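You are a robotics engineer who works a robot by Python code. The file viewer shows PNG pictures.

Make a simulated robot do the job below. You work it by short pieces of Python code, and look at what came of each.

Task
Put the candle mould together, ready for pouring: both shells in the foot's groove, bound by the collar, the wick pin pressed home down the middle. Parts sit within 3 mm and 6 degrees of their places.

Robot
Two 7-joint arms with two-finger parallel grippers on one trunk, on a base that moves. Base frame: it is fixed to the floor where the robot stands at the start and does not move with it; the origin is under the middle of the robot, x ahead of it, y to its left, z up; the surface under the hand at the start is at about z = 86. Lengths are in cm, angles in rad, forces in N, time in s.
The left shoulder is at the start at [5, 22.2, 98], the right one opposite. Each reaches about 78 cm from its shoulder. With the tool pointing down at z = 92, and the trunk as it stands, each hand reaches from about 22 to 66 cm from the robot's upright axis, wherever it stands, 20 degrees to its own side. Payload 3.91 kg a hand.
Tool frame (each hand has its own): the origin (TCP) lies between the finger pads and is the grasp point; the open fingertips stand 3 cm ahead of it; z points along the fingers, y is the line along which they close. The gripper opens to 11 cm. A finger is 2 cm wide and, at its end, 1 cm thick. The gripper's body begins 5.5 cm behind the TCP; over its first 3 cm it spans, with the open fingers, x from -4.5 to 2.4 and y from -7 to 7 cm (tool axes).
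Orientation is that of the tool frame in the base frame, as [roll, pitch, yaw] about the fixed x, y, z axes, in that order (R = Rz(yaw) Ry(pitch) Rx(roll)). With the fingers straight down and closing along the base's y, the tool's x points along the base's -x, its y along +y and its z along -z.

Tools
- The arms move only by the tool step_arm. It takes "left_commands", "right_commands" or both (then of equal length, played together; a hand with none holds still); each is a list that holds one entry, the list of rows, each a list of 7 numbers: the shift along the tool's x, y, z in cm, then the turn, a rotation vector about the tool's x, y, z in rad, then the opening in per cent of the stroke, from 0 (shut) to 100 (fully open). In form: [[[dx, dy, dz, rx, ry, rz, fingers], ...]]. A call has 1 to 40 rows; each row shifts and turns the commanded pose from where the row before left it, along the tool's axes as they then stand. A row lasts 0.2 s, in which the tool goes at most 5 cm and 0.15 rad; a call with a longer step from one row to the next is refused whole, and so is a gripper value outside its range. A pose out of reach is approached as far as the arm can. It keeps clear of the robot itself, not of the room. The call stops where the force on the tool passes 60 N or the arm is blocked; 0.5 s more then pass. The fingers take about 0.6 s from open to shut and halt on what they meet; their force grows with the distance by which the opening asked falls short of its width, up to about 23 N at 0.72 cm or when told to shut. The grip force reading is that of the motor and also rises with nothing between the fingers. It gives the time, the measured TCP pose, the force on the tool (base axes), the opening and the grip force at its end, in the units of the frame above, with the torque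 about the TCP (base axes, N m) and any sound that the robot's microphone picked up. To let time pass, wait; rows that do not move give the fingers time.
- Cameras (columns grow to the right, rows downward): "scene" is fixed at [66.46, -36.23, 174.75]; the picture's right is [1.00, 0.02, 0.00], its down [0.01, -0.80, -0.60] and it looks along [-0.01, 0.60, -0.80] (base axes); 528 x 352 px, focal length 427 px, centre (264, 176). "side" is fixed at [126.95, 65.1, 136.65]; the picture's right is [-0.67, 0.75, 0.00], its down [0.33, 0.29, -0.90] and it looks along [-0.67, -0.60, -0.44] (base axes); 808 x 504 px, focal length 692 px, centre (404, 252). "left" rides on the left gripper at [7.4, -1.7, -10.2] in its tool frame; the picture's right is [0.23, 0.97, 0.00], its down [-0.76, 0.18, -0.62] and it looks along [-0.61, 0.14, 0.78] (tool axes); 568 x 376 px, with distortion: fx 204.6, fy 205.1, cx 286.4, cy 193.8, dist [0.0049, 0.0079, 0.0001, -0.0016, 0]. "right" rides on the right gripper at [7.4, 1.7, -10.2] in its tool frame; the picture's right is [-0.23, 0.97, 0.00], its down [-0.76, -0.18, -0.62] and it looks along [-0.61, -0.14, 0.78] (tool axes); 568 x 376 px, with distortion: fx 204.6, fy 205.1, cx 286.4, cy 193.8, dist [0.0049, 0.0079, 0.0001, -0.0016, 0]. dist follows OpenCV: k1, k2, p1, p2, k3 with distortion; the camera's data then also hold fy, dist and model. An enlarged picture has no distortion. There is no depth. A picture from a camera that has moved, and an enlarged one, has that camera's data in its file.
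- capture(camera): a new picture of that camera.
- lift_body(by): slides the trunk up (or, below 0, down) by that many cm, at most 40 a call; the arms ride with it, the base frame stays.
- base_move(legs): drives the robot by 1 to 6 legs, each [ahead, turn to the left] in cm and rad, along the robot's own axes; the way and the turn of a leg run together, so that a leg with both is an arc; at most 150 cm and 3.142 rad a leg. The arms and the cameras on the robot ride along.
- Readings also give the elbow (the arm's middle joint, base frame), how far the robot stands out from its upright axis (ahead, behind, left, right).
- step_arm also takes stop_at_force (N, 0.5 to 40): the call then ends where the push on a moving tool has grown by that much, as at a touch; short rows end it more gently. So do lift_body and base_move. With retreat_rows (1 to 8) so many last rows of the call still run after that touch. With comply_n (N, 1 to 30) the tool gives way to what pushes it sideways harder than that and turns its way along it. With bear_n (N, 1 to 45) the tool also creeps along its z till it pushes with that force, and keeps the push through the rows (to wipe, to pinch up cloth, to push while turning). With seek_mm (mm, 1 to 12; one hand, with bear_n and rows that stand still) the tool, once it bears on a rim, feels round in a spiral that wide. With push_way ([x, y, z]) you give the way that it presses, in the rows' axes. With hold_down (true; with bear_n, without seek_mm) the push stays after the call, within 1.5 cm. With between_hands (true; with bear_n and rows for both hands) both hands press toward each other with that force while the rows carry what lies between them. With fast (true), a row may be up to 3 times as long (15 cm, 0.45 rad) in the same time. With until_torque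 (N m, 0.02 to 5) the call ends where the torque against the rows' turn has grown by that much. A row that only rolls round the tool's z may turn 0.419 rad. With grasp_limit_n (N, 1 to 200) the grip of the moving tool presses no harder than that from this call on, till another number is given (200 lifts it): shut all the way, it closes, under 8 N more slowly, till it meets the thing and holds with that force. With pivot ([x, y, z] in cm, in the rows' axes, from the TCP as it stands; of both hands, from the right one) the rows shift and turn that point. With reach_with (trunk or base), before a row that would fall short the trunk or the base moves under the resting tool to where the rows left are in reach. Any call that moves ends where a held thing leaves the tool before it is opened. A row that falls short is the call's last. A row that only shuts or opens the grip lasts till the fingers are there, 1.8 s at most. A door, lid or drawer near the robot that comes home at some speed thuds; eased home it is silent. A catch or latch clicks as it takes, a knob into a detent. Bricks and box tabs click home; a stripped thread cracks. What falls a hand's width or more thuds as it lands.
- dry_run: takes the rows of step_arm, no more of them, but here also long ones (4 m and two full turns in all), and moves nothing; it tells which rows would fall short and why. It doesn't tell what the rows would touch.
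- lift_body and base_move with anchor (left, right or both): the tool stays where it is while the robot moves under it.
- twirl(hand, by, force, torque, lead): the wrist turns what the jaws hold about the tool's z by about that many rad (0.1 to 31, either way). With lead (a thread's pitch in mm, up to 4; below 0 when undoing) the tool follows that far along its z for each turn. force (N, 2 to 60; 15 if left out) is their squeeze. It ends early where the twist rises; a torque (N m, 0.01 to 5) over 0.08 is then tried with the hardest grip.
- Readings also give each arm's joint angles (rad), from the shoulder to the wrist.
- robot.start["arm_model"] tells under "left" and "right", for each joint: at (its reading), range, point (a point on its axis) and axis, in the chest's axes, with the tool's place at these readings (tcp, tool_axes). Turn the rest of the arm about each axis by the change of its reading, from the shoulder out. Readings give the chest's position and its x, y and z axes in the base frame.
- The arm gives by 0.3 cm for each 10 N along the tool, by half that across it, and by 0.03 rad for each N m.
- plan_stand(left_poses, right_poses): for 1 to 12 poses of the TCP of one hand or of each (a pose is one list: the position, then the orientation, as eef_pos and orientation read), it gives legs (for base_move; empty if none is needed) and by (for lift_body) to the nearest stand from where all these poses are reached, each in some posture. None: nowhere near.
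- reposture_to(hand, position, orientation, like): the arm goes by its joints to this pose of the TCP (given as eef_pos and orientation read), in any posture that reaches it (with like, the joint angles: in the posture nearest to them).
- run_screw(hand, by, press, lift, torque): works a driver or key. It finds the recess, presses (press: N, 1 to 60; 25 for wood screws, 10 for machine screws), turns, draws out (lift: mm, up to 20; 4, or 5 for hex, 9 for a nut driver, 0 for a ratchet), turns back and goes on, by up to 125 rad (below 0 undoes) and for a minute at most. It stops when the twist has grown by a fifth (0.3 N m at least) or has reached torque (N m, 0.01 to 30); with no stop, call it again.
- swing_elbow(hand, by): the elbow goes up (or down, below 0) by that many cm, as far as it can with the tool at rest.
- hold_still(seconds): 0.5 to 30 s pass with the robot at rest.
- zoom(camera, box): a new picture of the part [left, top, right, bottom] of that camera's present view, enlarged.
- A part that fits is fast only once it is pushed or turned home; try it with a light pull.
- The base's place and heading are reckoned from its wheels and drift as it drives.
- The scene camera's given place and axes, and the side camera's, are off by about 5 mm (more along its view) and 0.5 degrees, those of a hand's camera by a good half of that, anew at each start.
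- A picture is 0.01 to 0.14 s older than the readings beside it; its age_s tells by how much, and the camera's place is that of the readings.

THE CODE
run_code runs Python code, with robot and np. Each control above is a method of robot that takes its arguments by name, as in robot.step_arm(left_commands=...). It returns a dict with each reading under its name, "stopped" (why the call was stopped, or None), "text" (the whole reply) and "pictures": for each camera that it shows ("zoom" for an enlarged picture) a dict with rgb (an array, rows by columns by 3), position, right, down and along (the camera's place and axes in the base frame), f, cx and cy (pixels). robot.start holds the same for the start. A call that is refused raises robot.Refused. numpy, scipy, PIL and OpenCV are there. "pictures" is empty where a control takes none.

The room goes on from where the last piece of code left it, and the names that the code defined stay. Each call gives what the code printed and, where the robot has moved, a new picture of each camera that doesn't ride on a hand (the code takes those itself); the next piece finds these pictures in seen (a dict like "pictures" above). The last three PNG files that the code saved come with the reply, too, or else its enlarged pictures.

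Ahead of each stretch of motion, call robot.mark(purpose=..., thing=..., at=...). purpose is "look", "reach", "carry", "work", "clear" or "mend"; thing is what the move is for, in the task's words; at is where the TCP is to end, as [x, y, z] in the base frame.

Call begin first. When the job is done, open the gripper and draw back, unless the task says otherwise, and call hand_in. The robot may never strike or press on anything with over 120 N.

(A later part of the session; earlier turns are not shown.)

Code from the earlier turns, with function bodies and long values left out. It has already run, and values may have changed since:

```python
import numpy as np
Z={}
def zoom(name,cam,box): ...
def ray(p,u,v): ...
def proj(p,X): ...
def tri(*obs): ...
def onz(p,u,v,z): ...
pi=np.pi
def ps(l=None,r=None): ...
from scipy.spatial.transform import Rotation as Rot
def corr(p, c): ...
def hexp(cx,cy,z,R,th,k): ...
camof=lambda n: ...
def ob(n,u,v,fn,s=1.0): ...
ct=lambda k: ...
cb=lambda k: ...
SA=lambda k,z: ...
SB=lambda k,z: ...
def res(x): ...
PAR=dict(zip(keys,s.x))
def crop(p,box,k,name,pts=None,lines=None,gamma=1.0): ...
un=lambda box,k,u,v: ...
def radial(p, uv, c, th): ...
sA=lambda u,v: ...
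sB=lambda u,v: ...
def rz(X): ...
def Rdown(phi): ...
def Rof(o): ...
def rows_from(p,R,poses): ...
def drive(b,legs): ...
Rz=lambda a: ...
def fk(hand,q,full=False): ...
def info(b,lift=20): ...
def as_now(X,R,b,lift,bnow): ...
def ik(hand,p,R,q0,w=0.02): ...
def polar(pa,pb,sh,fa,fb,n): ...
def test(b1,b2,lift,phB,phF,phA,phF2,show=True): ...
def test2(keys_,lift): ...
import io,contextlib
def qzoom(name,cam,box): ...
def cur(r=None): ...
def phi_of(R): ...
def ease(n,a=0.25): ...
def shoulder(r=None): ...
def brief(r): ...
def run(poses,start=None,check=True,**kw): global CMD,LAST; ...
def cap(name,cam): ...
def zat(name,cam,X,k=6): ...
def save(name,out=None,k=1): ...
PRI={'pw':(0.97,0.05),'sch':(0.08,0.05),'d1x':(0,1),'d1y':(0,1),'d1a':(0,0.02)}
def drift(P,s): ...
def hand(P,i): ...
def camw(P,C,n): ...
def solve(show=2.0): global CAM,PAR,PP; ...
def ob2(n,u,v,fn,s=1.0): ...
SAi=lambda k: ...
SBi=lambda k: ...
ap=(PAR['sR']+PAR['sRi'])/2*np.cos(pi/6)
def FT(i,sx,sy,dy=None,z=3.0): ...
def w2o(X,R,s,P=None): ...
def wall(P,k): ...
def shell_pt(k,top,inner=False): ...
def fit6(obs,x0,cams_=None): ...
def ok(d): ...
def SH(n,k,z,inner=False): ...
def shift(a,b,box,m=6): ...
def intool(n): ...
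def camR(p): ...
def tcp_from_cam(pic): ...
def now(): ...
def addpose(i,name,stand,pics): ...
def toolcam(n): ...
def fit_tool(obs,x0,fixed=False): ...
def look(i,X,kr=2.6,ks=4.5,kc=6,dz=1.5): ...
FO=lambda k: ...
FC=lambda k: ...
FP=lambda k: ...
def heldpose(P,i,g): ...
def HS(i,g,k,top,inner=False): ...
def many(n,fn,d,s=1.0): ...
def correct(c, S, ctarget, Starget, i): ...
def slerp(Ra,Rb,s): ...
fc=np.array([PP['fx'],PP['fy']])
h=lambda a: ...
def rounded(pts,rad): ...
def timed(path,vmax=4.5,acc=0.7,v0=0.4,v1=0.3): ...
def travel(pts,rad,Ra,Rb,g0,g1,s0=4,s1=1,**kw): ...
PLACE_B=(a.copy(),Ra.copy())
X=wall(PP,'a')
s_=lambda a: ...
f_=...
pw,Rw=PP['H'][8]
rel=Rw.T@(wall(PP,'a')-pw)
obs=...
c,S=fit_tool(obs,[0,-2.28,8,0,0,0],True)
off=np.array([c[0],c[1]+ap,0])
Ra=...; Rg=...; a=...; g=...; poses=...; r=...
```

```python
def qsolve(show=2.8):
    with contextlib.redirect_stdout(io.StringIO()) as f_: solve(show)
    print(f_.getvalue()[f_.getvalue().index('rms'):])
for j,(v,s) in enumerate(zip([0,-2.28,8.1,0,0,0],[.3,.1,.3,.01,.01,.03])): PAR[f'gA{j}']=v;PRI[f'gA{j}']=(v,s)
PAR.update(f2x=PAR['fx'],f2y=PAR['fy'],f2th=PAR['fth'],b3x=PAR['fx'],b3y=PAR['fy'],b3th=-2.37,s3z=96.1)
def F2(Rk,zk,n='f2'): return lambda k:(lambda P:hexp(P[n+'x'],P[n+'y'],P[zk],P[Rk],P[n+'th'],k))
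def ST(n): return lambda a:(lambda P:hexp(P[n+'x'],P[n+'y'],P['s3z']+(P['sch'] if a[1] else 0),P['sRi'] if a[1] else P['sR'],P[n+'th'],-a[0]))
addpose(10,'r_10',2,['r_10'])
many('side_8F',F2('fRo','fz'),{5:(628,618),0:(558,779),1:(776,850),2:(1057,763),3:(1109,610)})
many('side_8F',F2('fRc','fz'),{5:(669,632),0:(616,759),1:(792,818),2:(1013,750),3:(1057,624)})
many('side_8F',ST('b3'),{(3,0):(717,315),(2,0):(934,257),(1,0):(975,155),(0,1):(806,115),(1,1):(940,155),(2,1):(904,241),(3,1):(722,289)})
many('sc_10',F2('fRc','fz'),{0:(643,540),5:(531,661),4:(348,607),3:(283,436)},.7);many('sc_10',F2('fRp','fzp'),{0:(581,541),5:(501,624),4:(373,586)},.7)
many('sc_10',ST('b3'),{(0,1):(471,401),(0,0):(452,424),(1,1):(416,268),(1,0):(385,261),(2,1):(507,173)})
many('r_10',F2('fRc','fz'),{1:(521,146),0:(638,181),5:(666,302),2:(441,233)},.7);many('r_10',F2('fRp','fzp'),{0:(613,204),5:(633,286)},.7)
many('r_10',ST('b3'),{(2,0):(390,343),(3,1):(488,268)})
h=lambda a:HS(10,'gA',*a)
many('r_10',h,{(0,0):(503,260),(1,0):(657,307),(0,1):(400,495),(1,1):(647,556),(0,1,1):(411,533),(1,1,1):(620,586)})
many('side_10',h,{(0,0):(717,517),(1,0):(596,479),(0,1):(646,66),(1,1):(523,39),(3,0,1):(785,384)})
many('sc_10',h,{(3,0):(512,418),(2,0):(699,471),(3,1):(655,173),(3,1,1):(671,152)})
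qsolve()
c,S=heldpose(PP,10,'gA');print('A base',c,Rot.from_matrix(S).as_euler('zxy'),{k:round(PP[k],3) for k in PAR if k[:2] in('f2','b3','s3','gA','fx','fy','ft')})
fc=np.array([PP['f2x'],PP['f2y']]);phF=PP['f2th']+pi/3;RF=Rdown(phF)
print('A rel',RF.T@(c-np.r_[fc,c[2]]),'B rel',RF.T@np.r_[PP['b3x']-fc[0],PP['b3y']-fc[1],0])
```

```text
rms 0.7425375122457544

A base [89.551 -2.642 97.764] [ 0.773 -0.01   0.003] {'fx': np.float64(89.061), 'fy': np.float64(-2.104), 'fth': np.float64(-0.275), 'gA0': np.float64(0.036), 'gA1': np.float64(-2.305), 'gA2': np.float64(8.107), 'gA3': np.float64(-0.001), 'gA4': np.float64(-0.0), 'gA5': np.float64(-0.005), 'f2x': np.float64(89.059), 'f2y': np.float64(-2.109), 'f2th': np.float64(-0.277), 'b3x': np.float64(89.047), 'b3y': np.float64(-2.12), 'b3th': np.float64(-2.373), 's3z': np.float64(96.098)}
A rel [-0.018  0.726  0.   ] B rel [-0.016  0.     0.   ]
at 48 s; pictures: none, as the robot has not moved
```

```python
g,Rg=correct(c,S,np.r_[fc,89.1]+RF@[0,0.2,0],Rz(phF),10);a,Ra=CMD
poses=travel([a,g],[],Ra,Rg,0,0,s0=0,s1=4,vmax=1.3,acc=0.3,v0=0.3,v1=0.2)
robot.mark(purpose='carry',thing='second shell',at=list(map(float,g-[0,0,1.8])))
r=run(poses,start=CMD)
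look(11,np.r_[fc,88.5],kr=2.2)
```

```text
stopped None | t 50.1 pos [90.86 -3.1  97.26] ori [-3.141, -0.011, 0.78] phi 44.69 F [0.5, 0.6, -0.5] M [0.02, -0.01, 0.0] open 0.33 23.1 q [1.695, 1.967, -1.737, 0.71, -1.555, 1.491, -0.452] chest [12.53, -6.6, 119.73]
   right joints allow a turn about the tool's z of [3.491, -2.443]
aim [90.92  -3.111 97.325] 44.51
at 50 s; pictures: scene, side, r_11.png, side_11.png, sc_11.png
```

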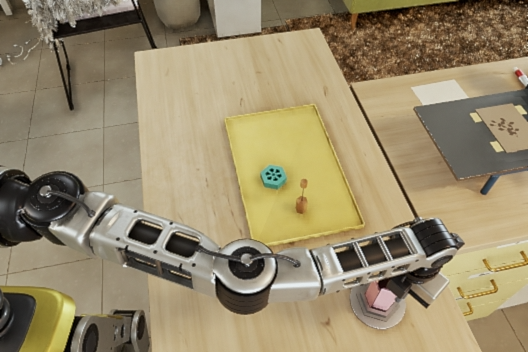

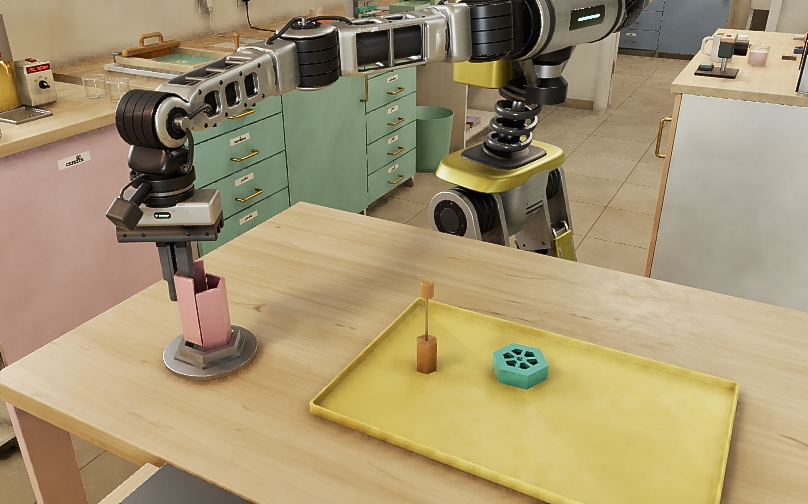

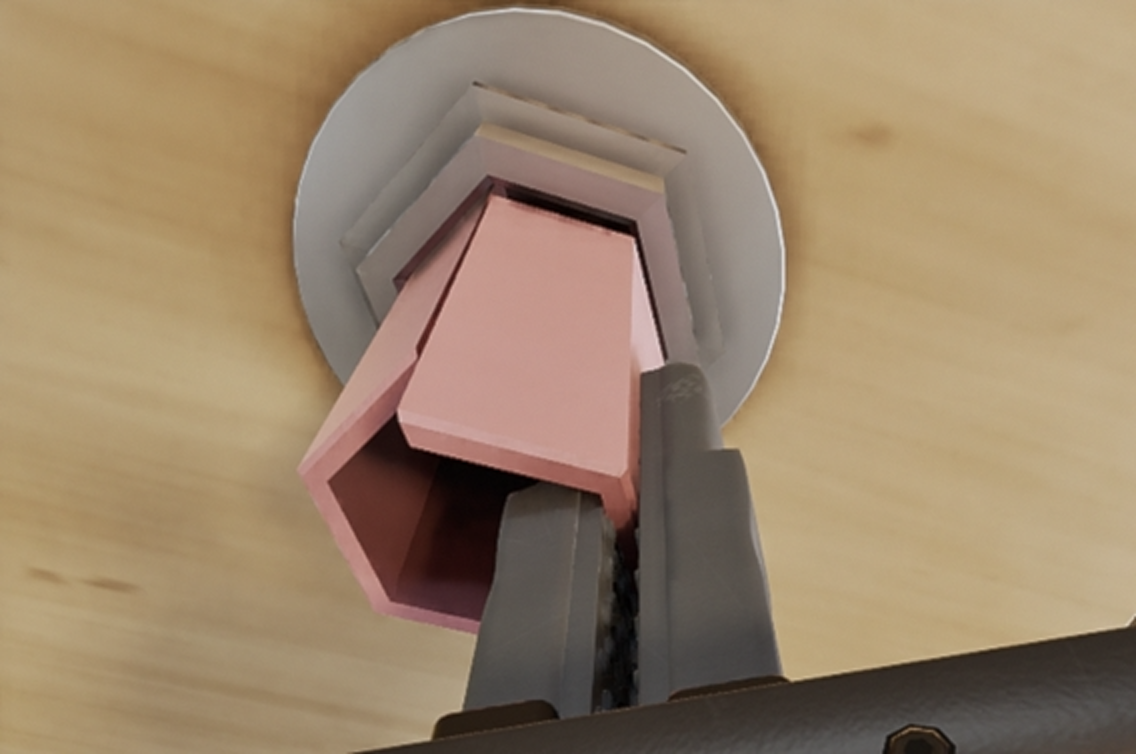

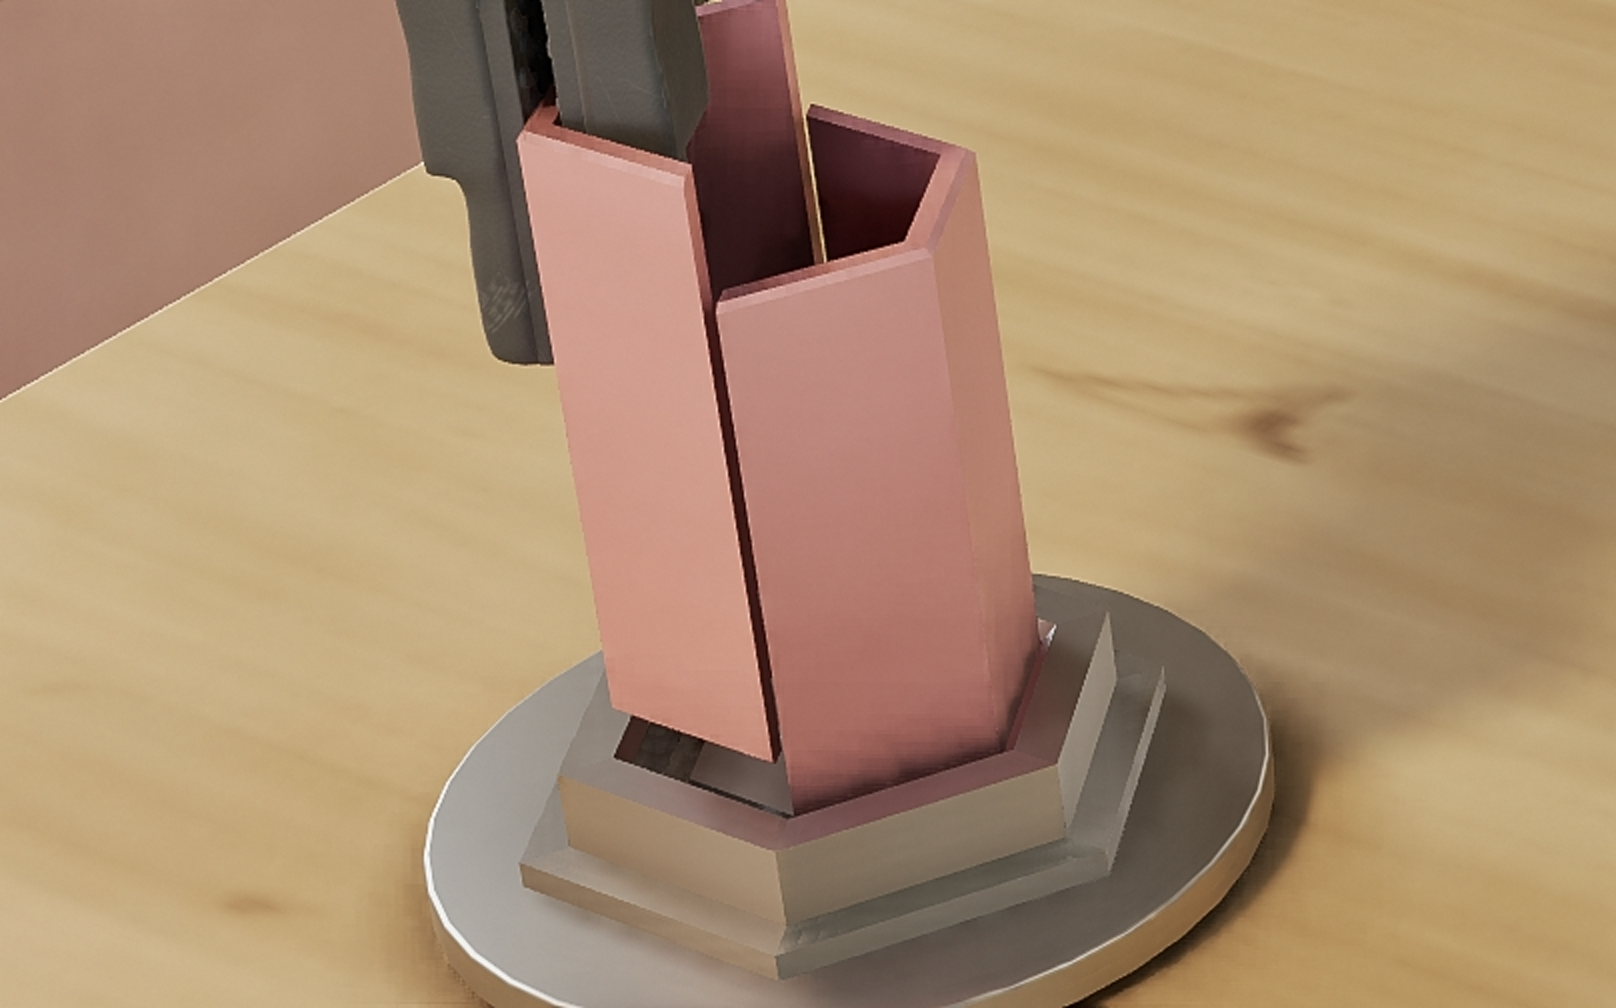

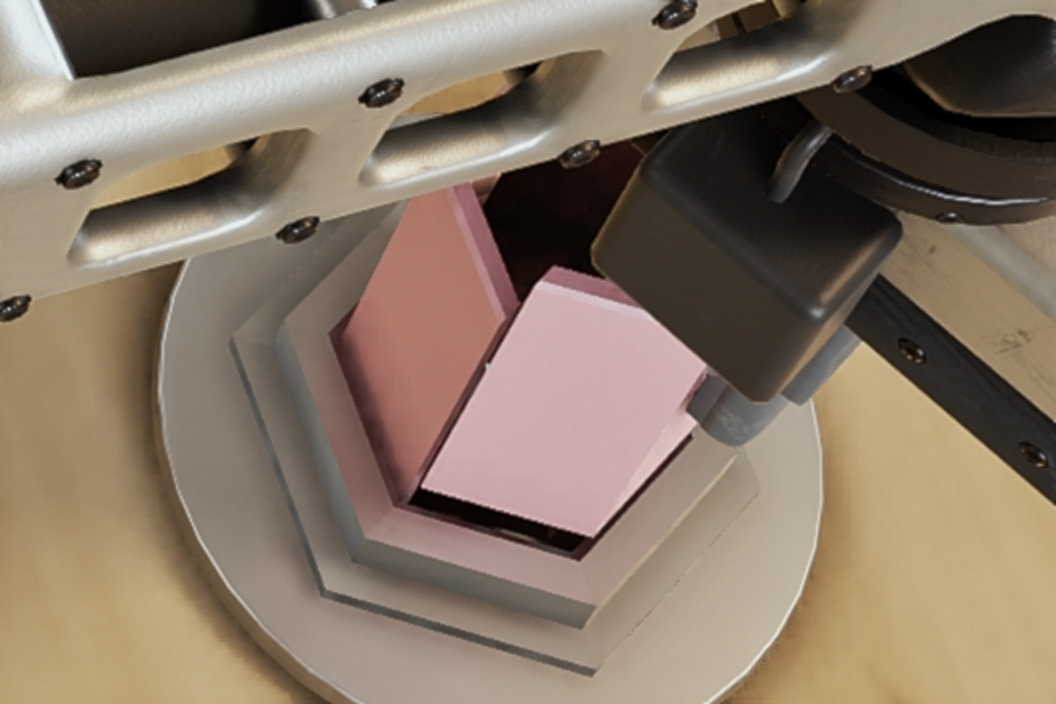

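```python
addpose(11,'r_11',2,['r_11']);h=lambda a:HS(11,'gA',*a)
many('r_11',F2('fRo','fz'),{1:(476,133),0:(665,194),2:(356,268)});many('r_11',F2('fRc','fz'),{1:(489,175),2:(392,281)})
many('r_11',ST('b3'),{(2,0):(296,471),(2,1):(328,482),(1,1):(389,599)})
many('r_11',h,{(0,0):(492,194),(1,0):(633,237),(0,1):(397,409),(1,1):(627,465),(0,1,1):(408,445),(1,1,1):(600,494)})
many('side_11',h,{(0,0):(772,762),(1,0):(611,707),(0,1):(683,181),(1,1):(517,141),(0,1,1):(692,164),(1,1,1):(552,123)})
many('side_11',F2('fRo','fz'),{0:(558,779),1:(776,850),2:(1057,763),3:(1109,610)})
many('sc_11',h,{(3,0):(419,487),(2,0):(594,539),(3,1):(535,286),(3,1,1):(553,266)})
qsolve()
c,S=heldpose(PP,11,'gA');print('A base',c,Rot.from_matrix(S).as_euler('zxy'))
fc=np.array([PP['f2x'],PP['f2y']]);phF=PP['f2th']+pi/3;RF=Rdown(phF)
relA=RF.T@(c-np.r_[fc,c[2]]);print('A rel',relA,'B rel',RF.T@np.r_[PP['b3x']-fc[0],PP['b3y']-fc[1],0],phF)
if np.abs(relA).max()<0.4:
    g,Rg=correct(c,S,np.r_[fc,c[2]]+RF@[0,0.02,0],Rz(phF),11);a,Ra=CMD;print(g-a)
    D=c[2]-(PP['fz']-1.15);poses=[]
    for dz in np.r_[0.1,0.22,0.36,np.arange(0.52,D+0.42,0.16)]:
        l=min(1,dz/0.36);poses.append((a+(g-a)*l-[0,0,dz],slerp(Ra,Rg,l),0))
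    r=run(poses,start=CMD,stop_at_force=6);print('expected z',a[2]-D)
    look(12,np.r_[fc,88.5],kr=2.2)
```

```text
rms 0.7485903550385398

A base [89.215 -2.2   89.147] [ 0.771  0.006 -0.004]
A rel [0.05 0.17 0.  ] B rel [-0.021  0.001  0.   ] 0.7699038913629808
[-0.111  0.115  0.003]
stopped stopped in row 15 (right hand): the force on the tool changed by as much as was asked; the commanded pose now lies on the row's line, as far along as the tool got | t 53.8 pos [90.87 -2.88 95.38] ori [3.141, -0.005, 0.774] phi 44.35 F [0.1, -0.6, 0.8] M [-0.01, 0.0, -0.02] open 0.33 23.1 q [1.737, 1.955, -1.836, 0.693, -1.522, 1.449, -0.45] chest [12.51, -6.59, 119.72]
   right joints allow a turn about the tool's z of [3.491, -2.443]
   stopped in row 15 (right hand) the force on the tool changed by as much as was asked; the commanded pose now lies on the row's line, as far along as the tool got
aim [90.809 -2.996 95.049] 44.42
expected z 95.42740815873722
at 54 s; pictures: scene, side, r_12.png, side_12.png, sc_12.png
```

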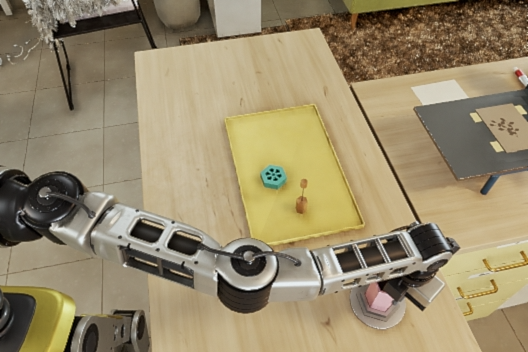

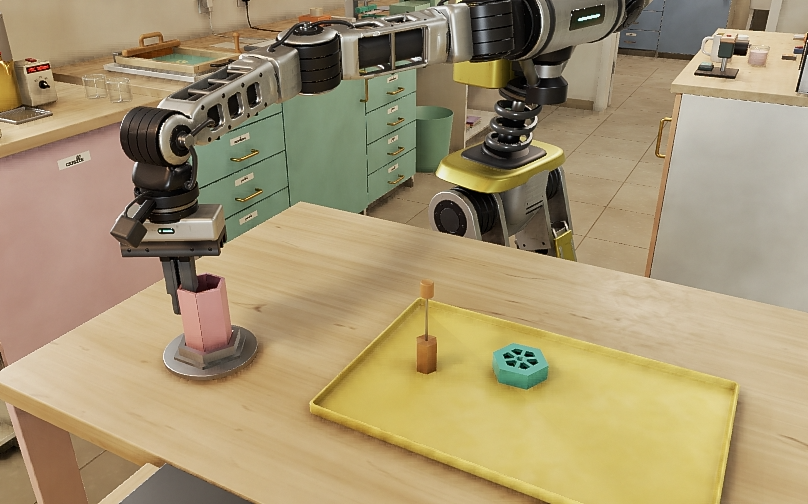

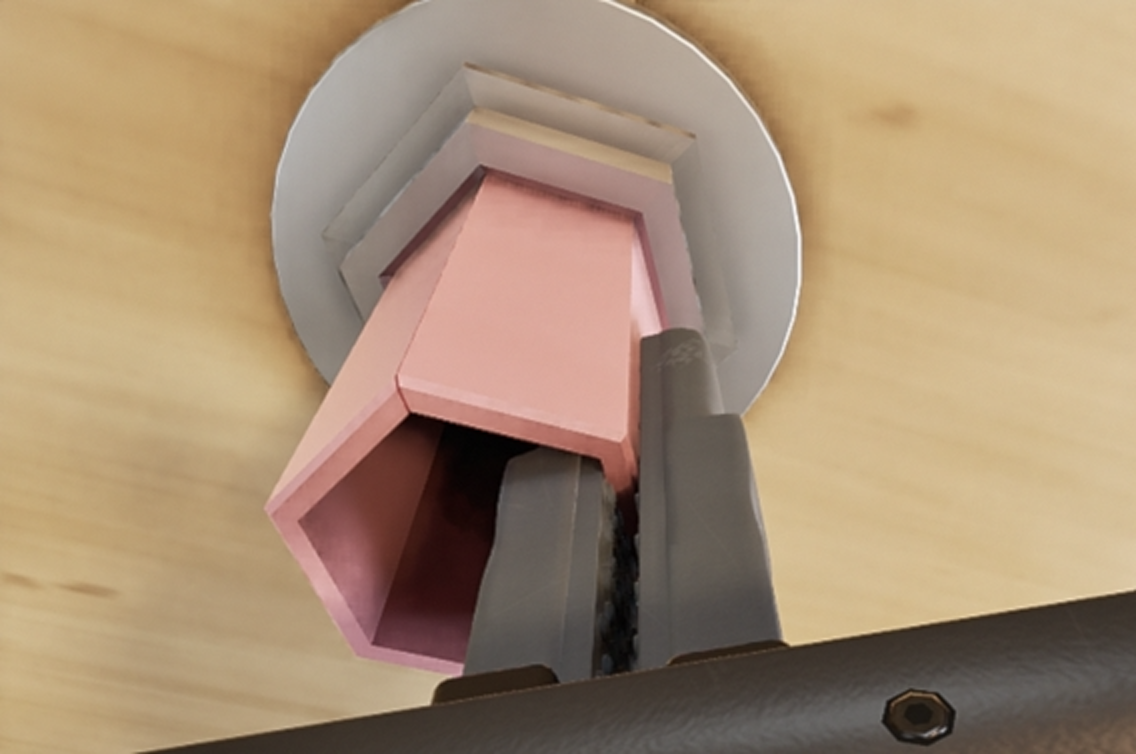

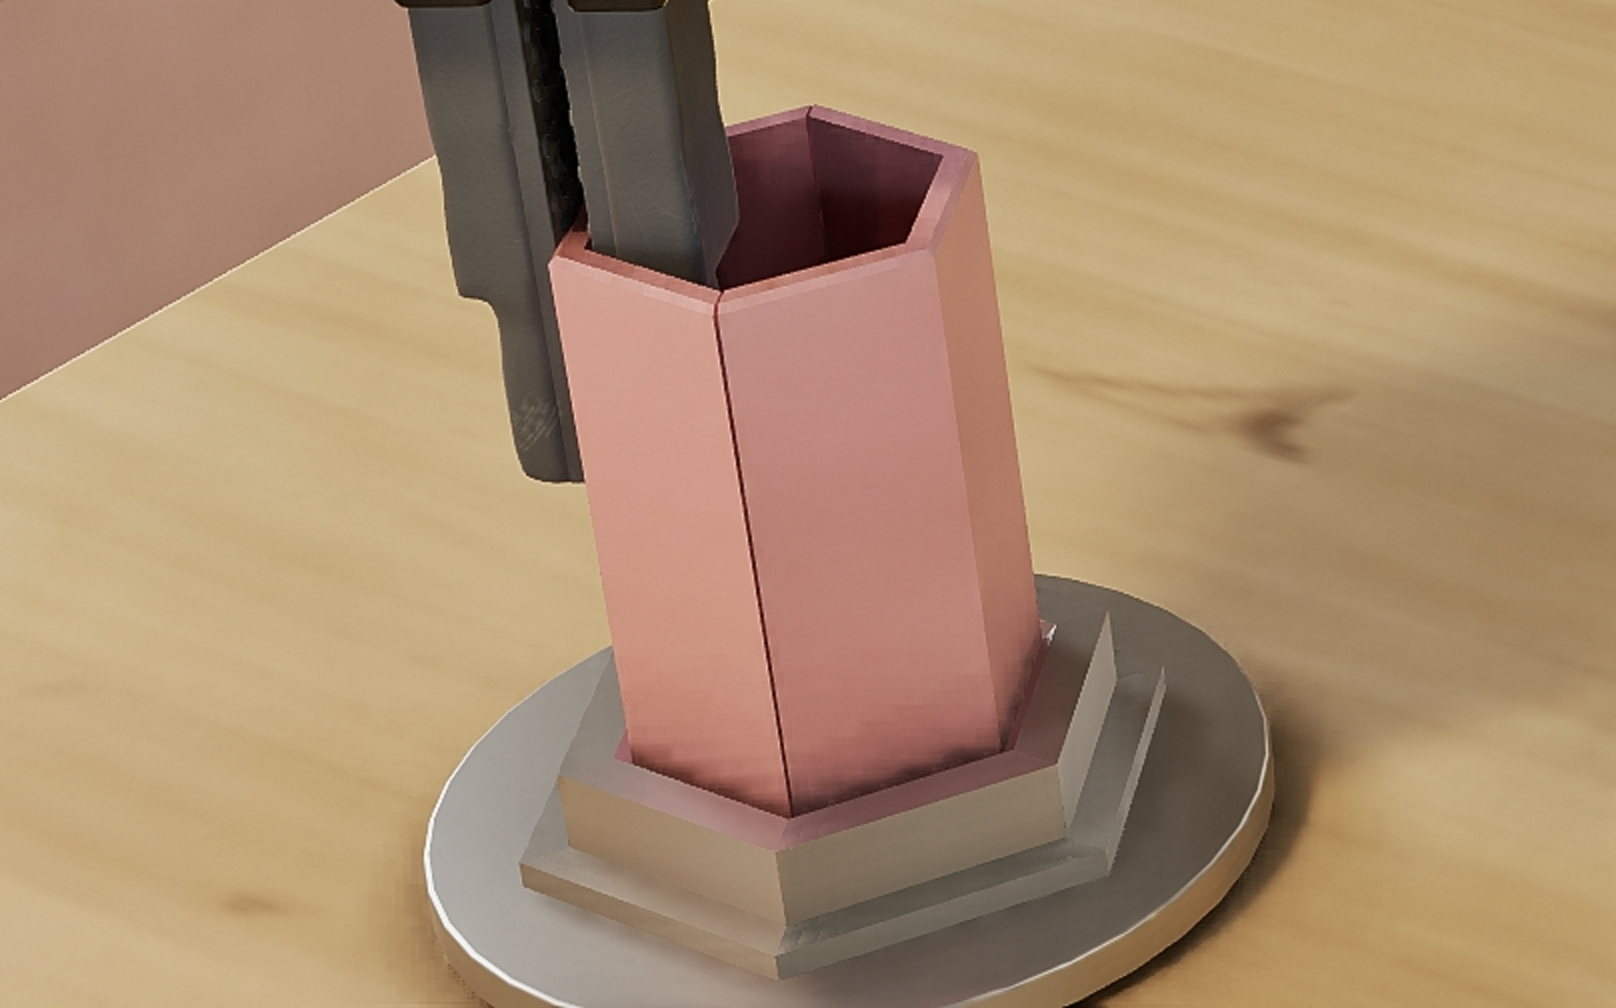

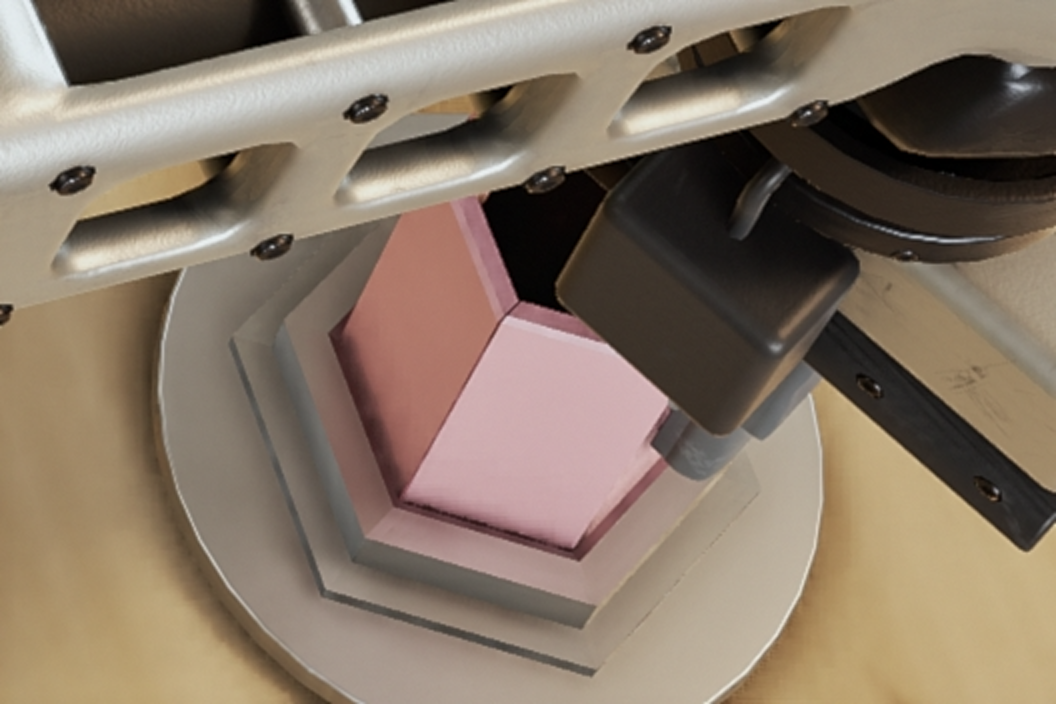

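```python
a=np.array([CMD[0][0],CMD[0][1],95.40]);Ra=CMD[1];PLACE_A=(a.copy(),Ra.copy())
robot.mark(purpose='clear',thing='second shell',at=list(map(float,a)))
r=run([(a,Ra,18)],start=(a,Ra),check=False)
X=np.array([PP['cx'],PP['cy'],PP['cz']])
g,Rg=w2o(X+[0,0,4.6],Rdown(PP['cth']+pi/3),2)
poses=travel([a,[a[0],a[1],105],[g[0],g[1],105],g],[(4.5,8),(4,4)],Ra,Rg,18,69,s0=8,s1=10)
robot.mark(purpose='reach',thing='collar',at=list(map(float,g)))
if r['right_opening']>1.6: r=run(poses,start=CMD)
zat('r_13','right',X+[0,0,.5],2.4);zat('side_13','side',X+[0,0,1],5);zat('sc_13','scene',X+[0,0,1],6);zat('side_13F','side',np.r_[fc,91.5],4.5);zat('sc_13F','scene',np.r_[fc,91.5],6)
save('r_13',k=2);save('side_13',k=2);save('sc_13F',k=2)
```

```text
stopped None | t 54.3 pos [90.87 -2.88 95.38] ori [-3.141, -0.005, 0.772] phi 44.23 F [0.8, -0.2, -0.8] M [-0.01, 0.02, -0.01] open 2.02 0.0 q [1.737, 1.955, -1.836, 0.693, -1.522, 1.449, -0.45] chest [12.52, -6.6, 119.73]
   left_mean force [0.38, 0.25, -0.14]
   right_mean force [0.4, 0.01, 0.01]
   right joints allow a turn about the tool's z of [3.491, -2.443]
aim [90.809 -2.996 95.4  ] 44.42
stopped None | t 58.4 pos [66.52 30.2  92.77] ori [3.136, -0.003, 0.857] phi 49.1 F [0.2, 0.7, 0.5] M [-0.04, -0.01, 0.0] open 7.66 0.0 q [1.253, 1.518, -1.497, 1.499, -1.576, 1.326, 0.709] chest [12.52, -6.6, 119.76]
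   right joints allow a turn about the tool's z of [2.269, -3.665]
aim [66.591 30.125 92.967] 49.15
at 58 s; pictures: scene, side, r_13.png, side_13.png, sc_13F.png
```

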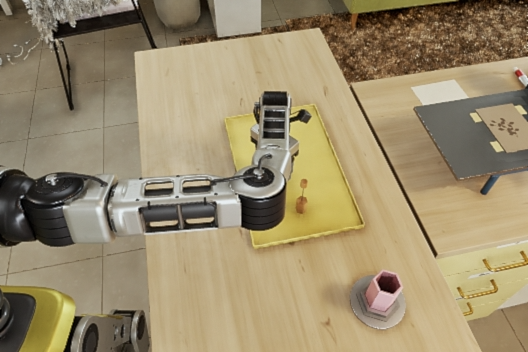

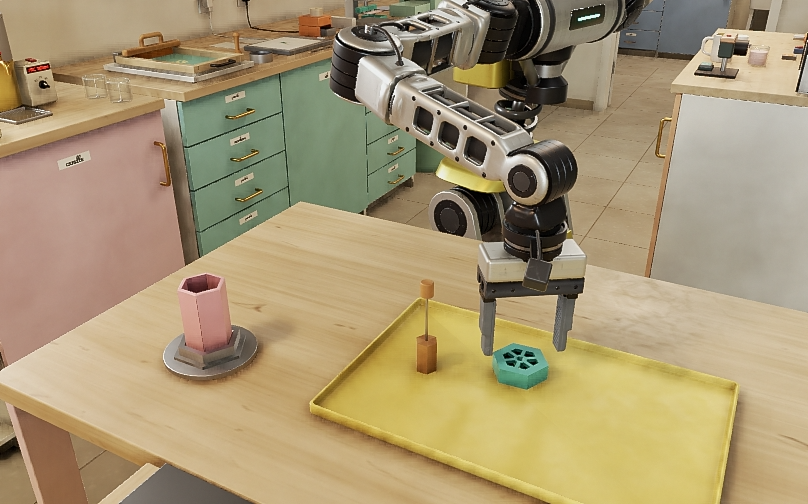

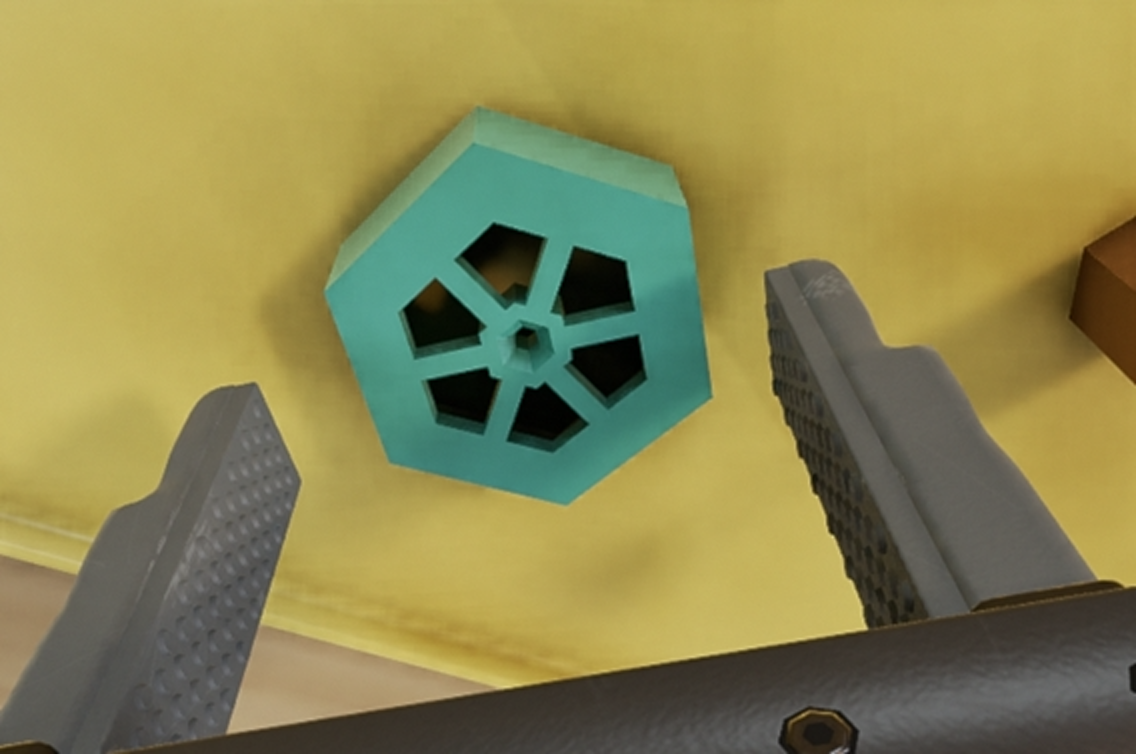

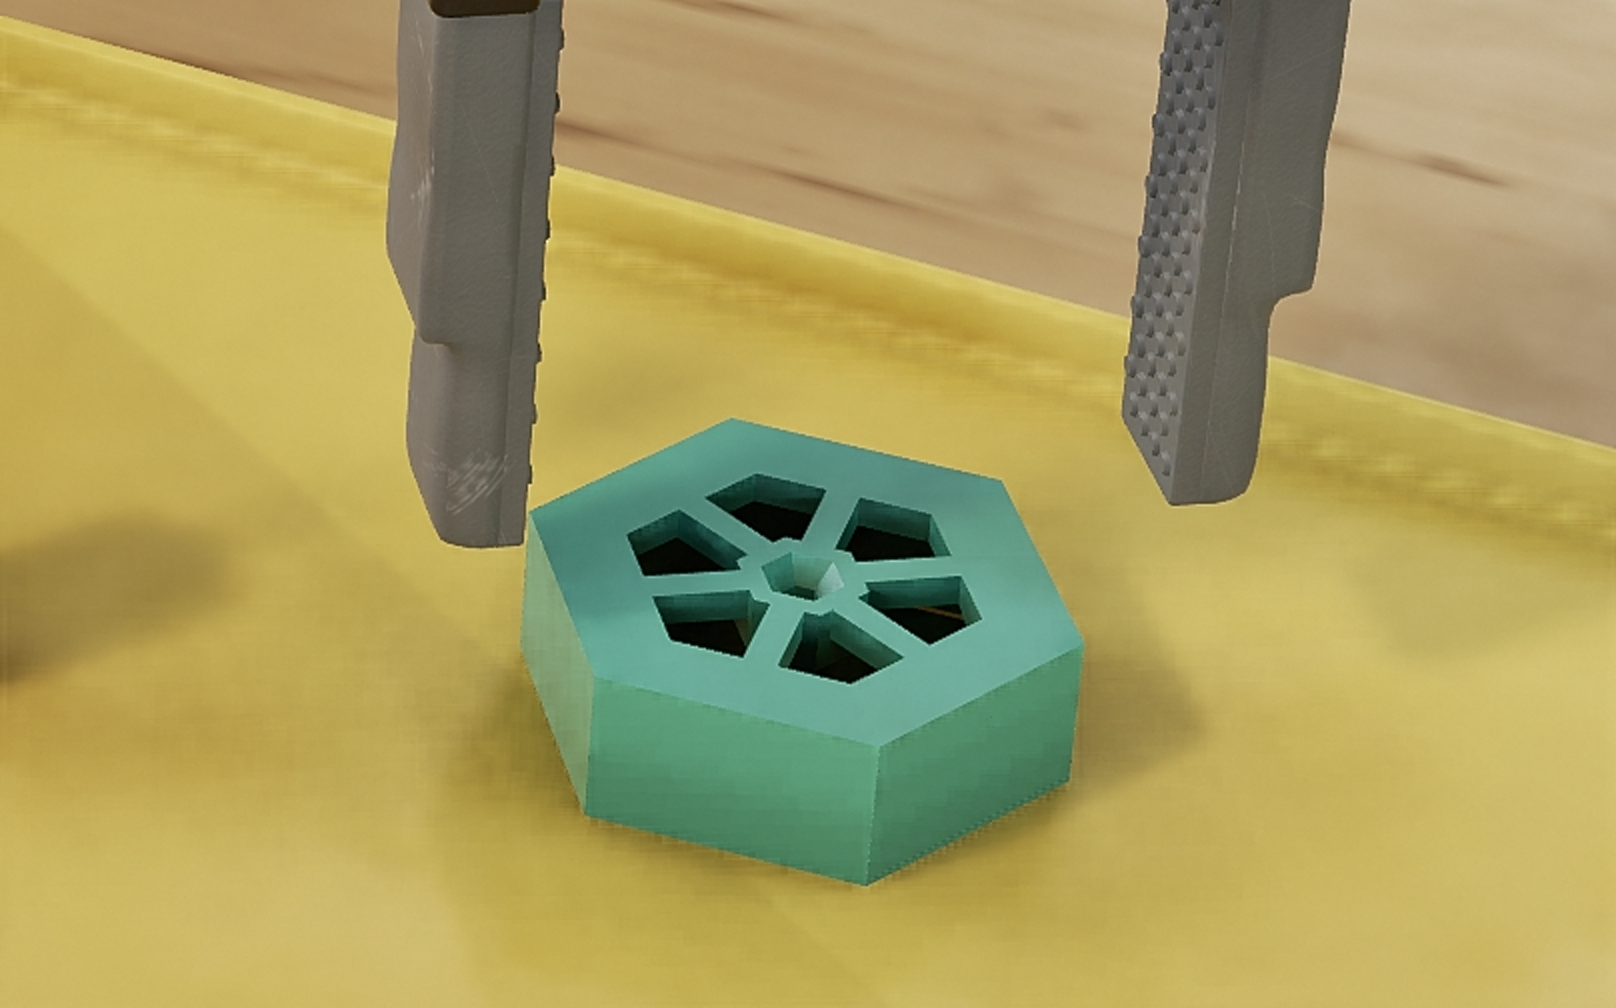

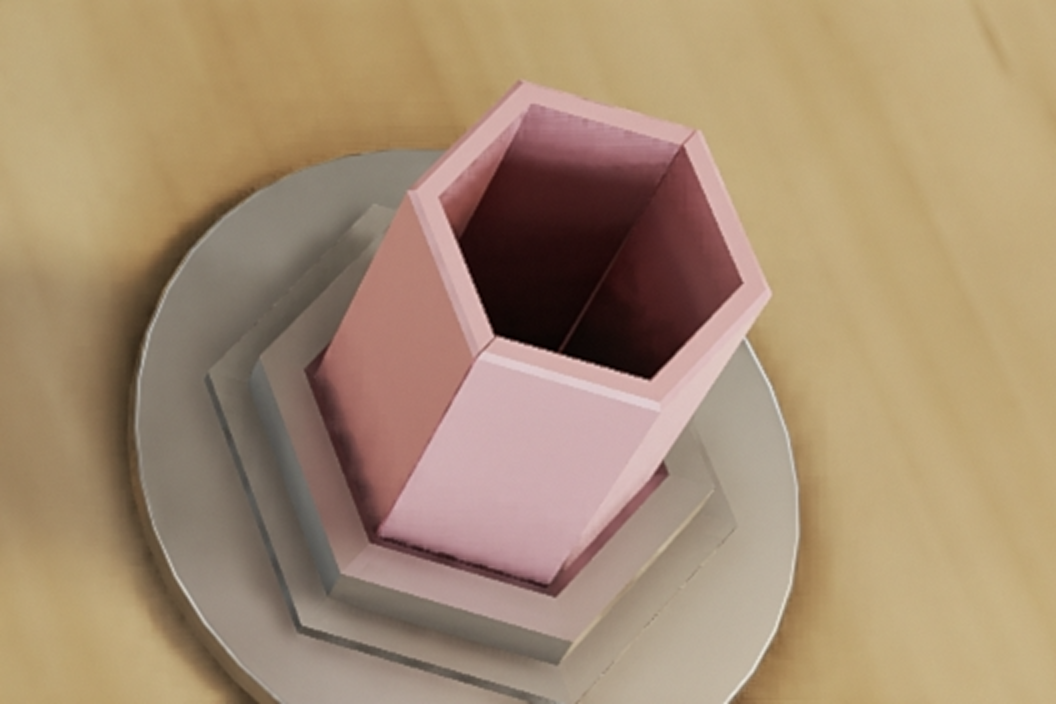

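```python
addpose(13,'r_13',2,['r_13'])
many('r_13',ct,{1:(474,143),0:(688,208),5:(712,397),4:(568,505),3:(390,462),2:(324,292)},.7);many('r_13',cb,{1:(477,106),0:(672,166),2:(341,245)})
many('r_13',lambda a:FT(13,*a),{(1,-1):(255,382),(-1,-1):(301,482),(1,1):(764,272)},2)
many('side_13',ct,{0:(594,675),1:(877,746),2:(1084,640),3:(1002,480),4:(733,418),5:(530,512)});many('side_13',cb,{0:(585,815),1:(866,886),2:(1069,780)})
many('side_13',lambda a:FT(13,*a),{(1,1):(523,544),(1,-1):(1171,505),(-1,-1):(1122,414)},1.5)
qsolve()
pw,Rw=PP['H'][13];X=np.array([PP['cx'],PP['cy'],PP['tz']]);rel=Rw.T@(X-pw);print(rel,PP['cth']+pi/3-phi_of(Rw),Rot.from_matrix(Rw).as_euler('xyz'),PP['cz']-PP['tz'])
if np.abs(rel[:2]).max()<0.6:
    a,Ra=CMD;g,Rg=correct(pw,Rw,X+[0,0,3.25],Rdown(PP['cth']+pi/3),13)
    poses=[]
    for s in np.linspace(0,1,8)[1:]:
        l=min(1,s/0.4);poses.append((a+(g-a)*[l,l,s],slerp(Ra,Rg,l),69))
    robot.mark(purpose='reach',thing='collar',at=list(map(float,g)))
    r=run(poses,start=CMD,stop_at_force=4)
    zat('side_14','side',np.array([PP['cx'],PP['cy'],PP['cz']+1]),5)
    d=np.array([Z['side_14']['cx']-Z['side_13']['cx'],Z['side_14']['cy']-Z['side_13']['cy']])
    sh_,sc_=shift(Z['side_13']['rgb'],Z['side_14']['rgb'],(310,230,500,420),12);print(sh_-d,sc_)
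    if r['stopped'] is None and sc_>0.85 and np.abs(sh_-d).max()<3:
        r=run([(g,Rg,0)],start=CMD,check=False)
    zat('r_14','right',cur()[0]+[0,0,-1.5],2.0);save('r_14',k=2)
```

```text
rms 0.7448652258748494
('r_parts', 68, 141) [ 2.811 -0.086]

[-0.161  0.116  6.448] 2.9486507637122017e-05 [ 3.135 -0.003  0.848] 1.9558425742663559
stopped None | t 60.3 pos [66.58 30.09 89.66] ori [-3.138, 0.002, 0.857] phi 49.1 F [-0.9, 0.0, 0.6] M [-0.01, 0.02, -0.03] open 7.66 0.1 q [1.19, 1.497, -1.532, 1.466, -1.56, 1.229, 0.691] chest [12.52, -6.6, 119.76]
   right joints allow a turn about the tool's z of [2.269, -3.665]
aim [66.617 29.918 89.77 ] 49.16
[0. 0.] 0.994
stopped None | t 61.3 pos [66.57 30.09 89.68] ori [-3.14, 0.002, 0.857] phi 49.1 F [0.0, -1.1, -0.8] M [0.0, 0.0, -0.03] open 5.83 22.6 q [1.19, 1.497, -1.531, 1.468, -1.56, 1.229, 0.691] chest [12.52, -6.6, 119.76]
   left_mean force [-0.16, -0.04, 0.08]
   right_mean force [-0.06, -0.24, 0.27]
   right joints allow a turn about the tool's z of [2.269, -3.665]
aim [66.617 29.918 89.77 ] 49.16
at 61 s; pictures: scene, side, r_14.png
```

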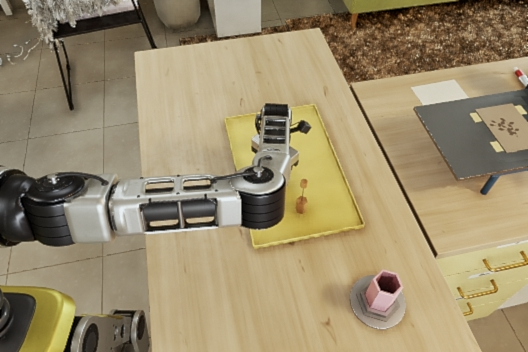

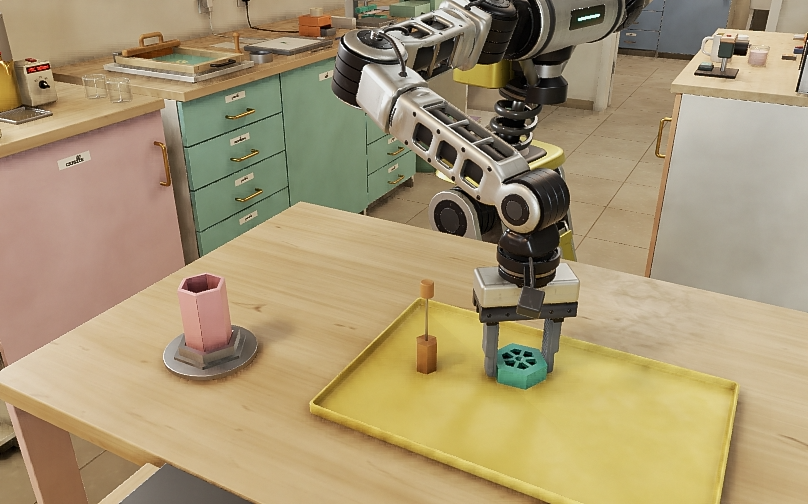

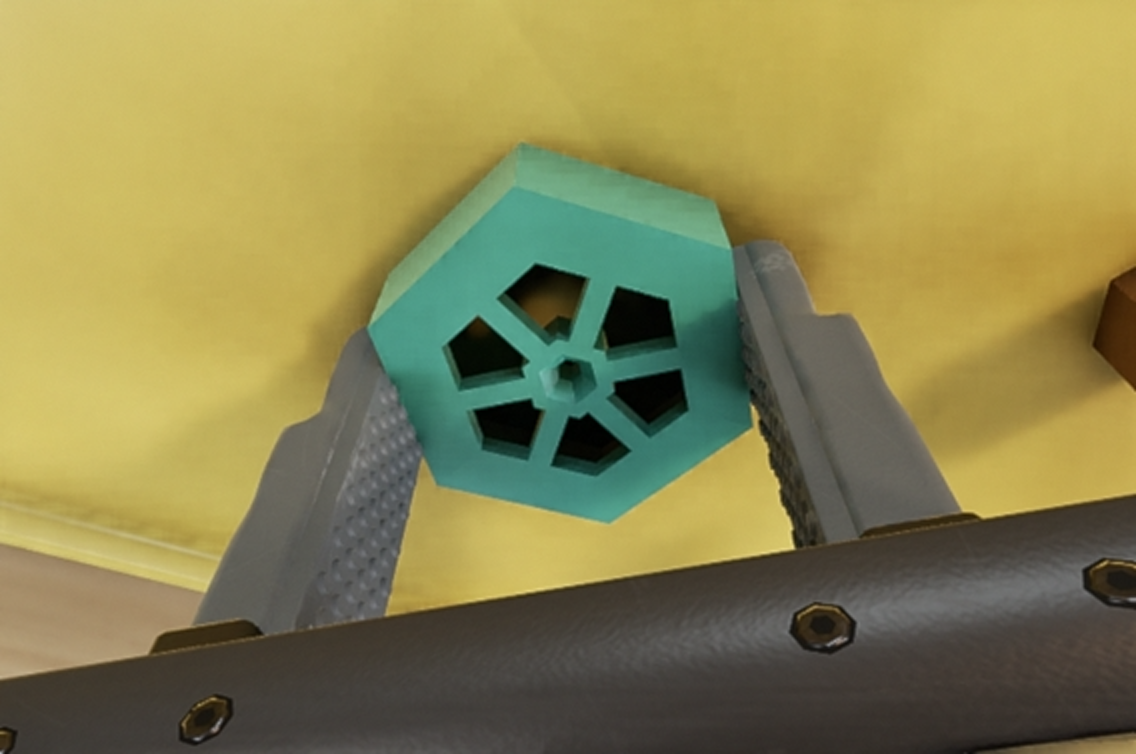

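```python
a,Ra=CMD;g=(PLACE_A[0]+PLACE_B[0])/2;g[2]=100.6;Rg=slerp(PLACE_A[1],PLACE_B[1],.5)
poses=travel([a,[a[0],a[1],105],[g[0],g[1],105],g],[(4,4),(8,3.5)],Ra,Rg,0,0,s0=8)
robot.mark(purpose='carry',thing='collar',at=list(map(float,g)))
r=run(poses,start=CMD)
look(15,np.r_[fc,94],kr=2.2,ks=5,dz=0.5)
```

```text
stopped None | t 65.3 pos [ 89.18  -1.09 100.34] ori [3.137, -0.001, 0.782] phi 44.81 F [-0.2, 0.0, -0.4] M [-0.01, -0.02, 0.04] open 5.83 23.3 q [1.562, 2.019, -1.588, 0.899, -1.557, 1.552, -0.319] chest [12.53, -6.6, 119.74]
   right joints allow a turn about the tool's z of [3.316, -2.618]
aim [ 89.175  -1.301 100.6  ] 44.54
at 65 s; pictures: scene, side, r_15.png, side_15.png, sc_15.png
```

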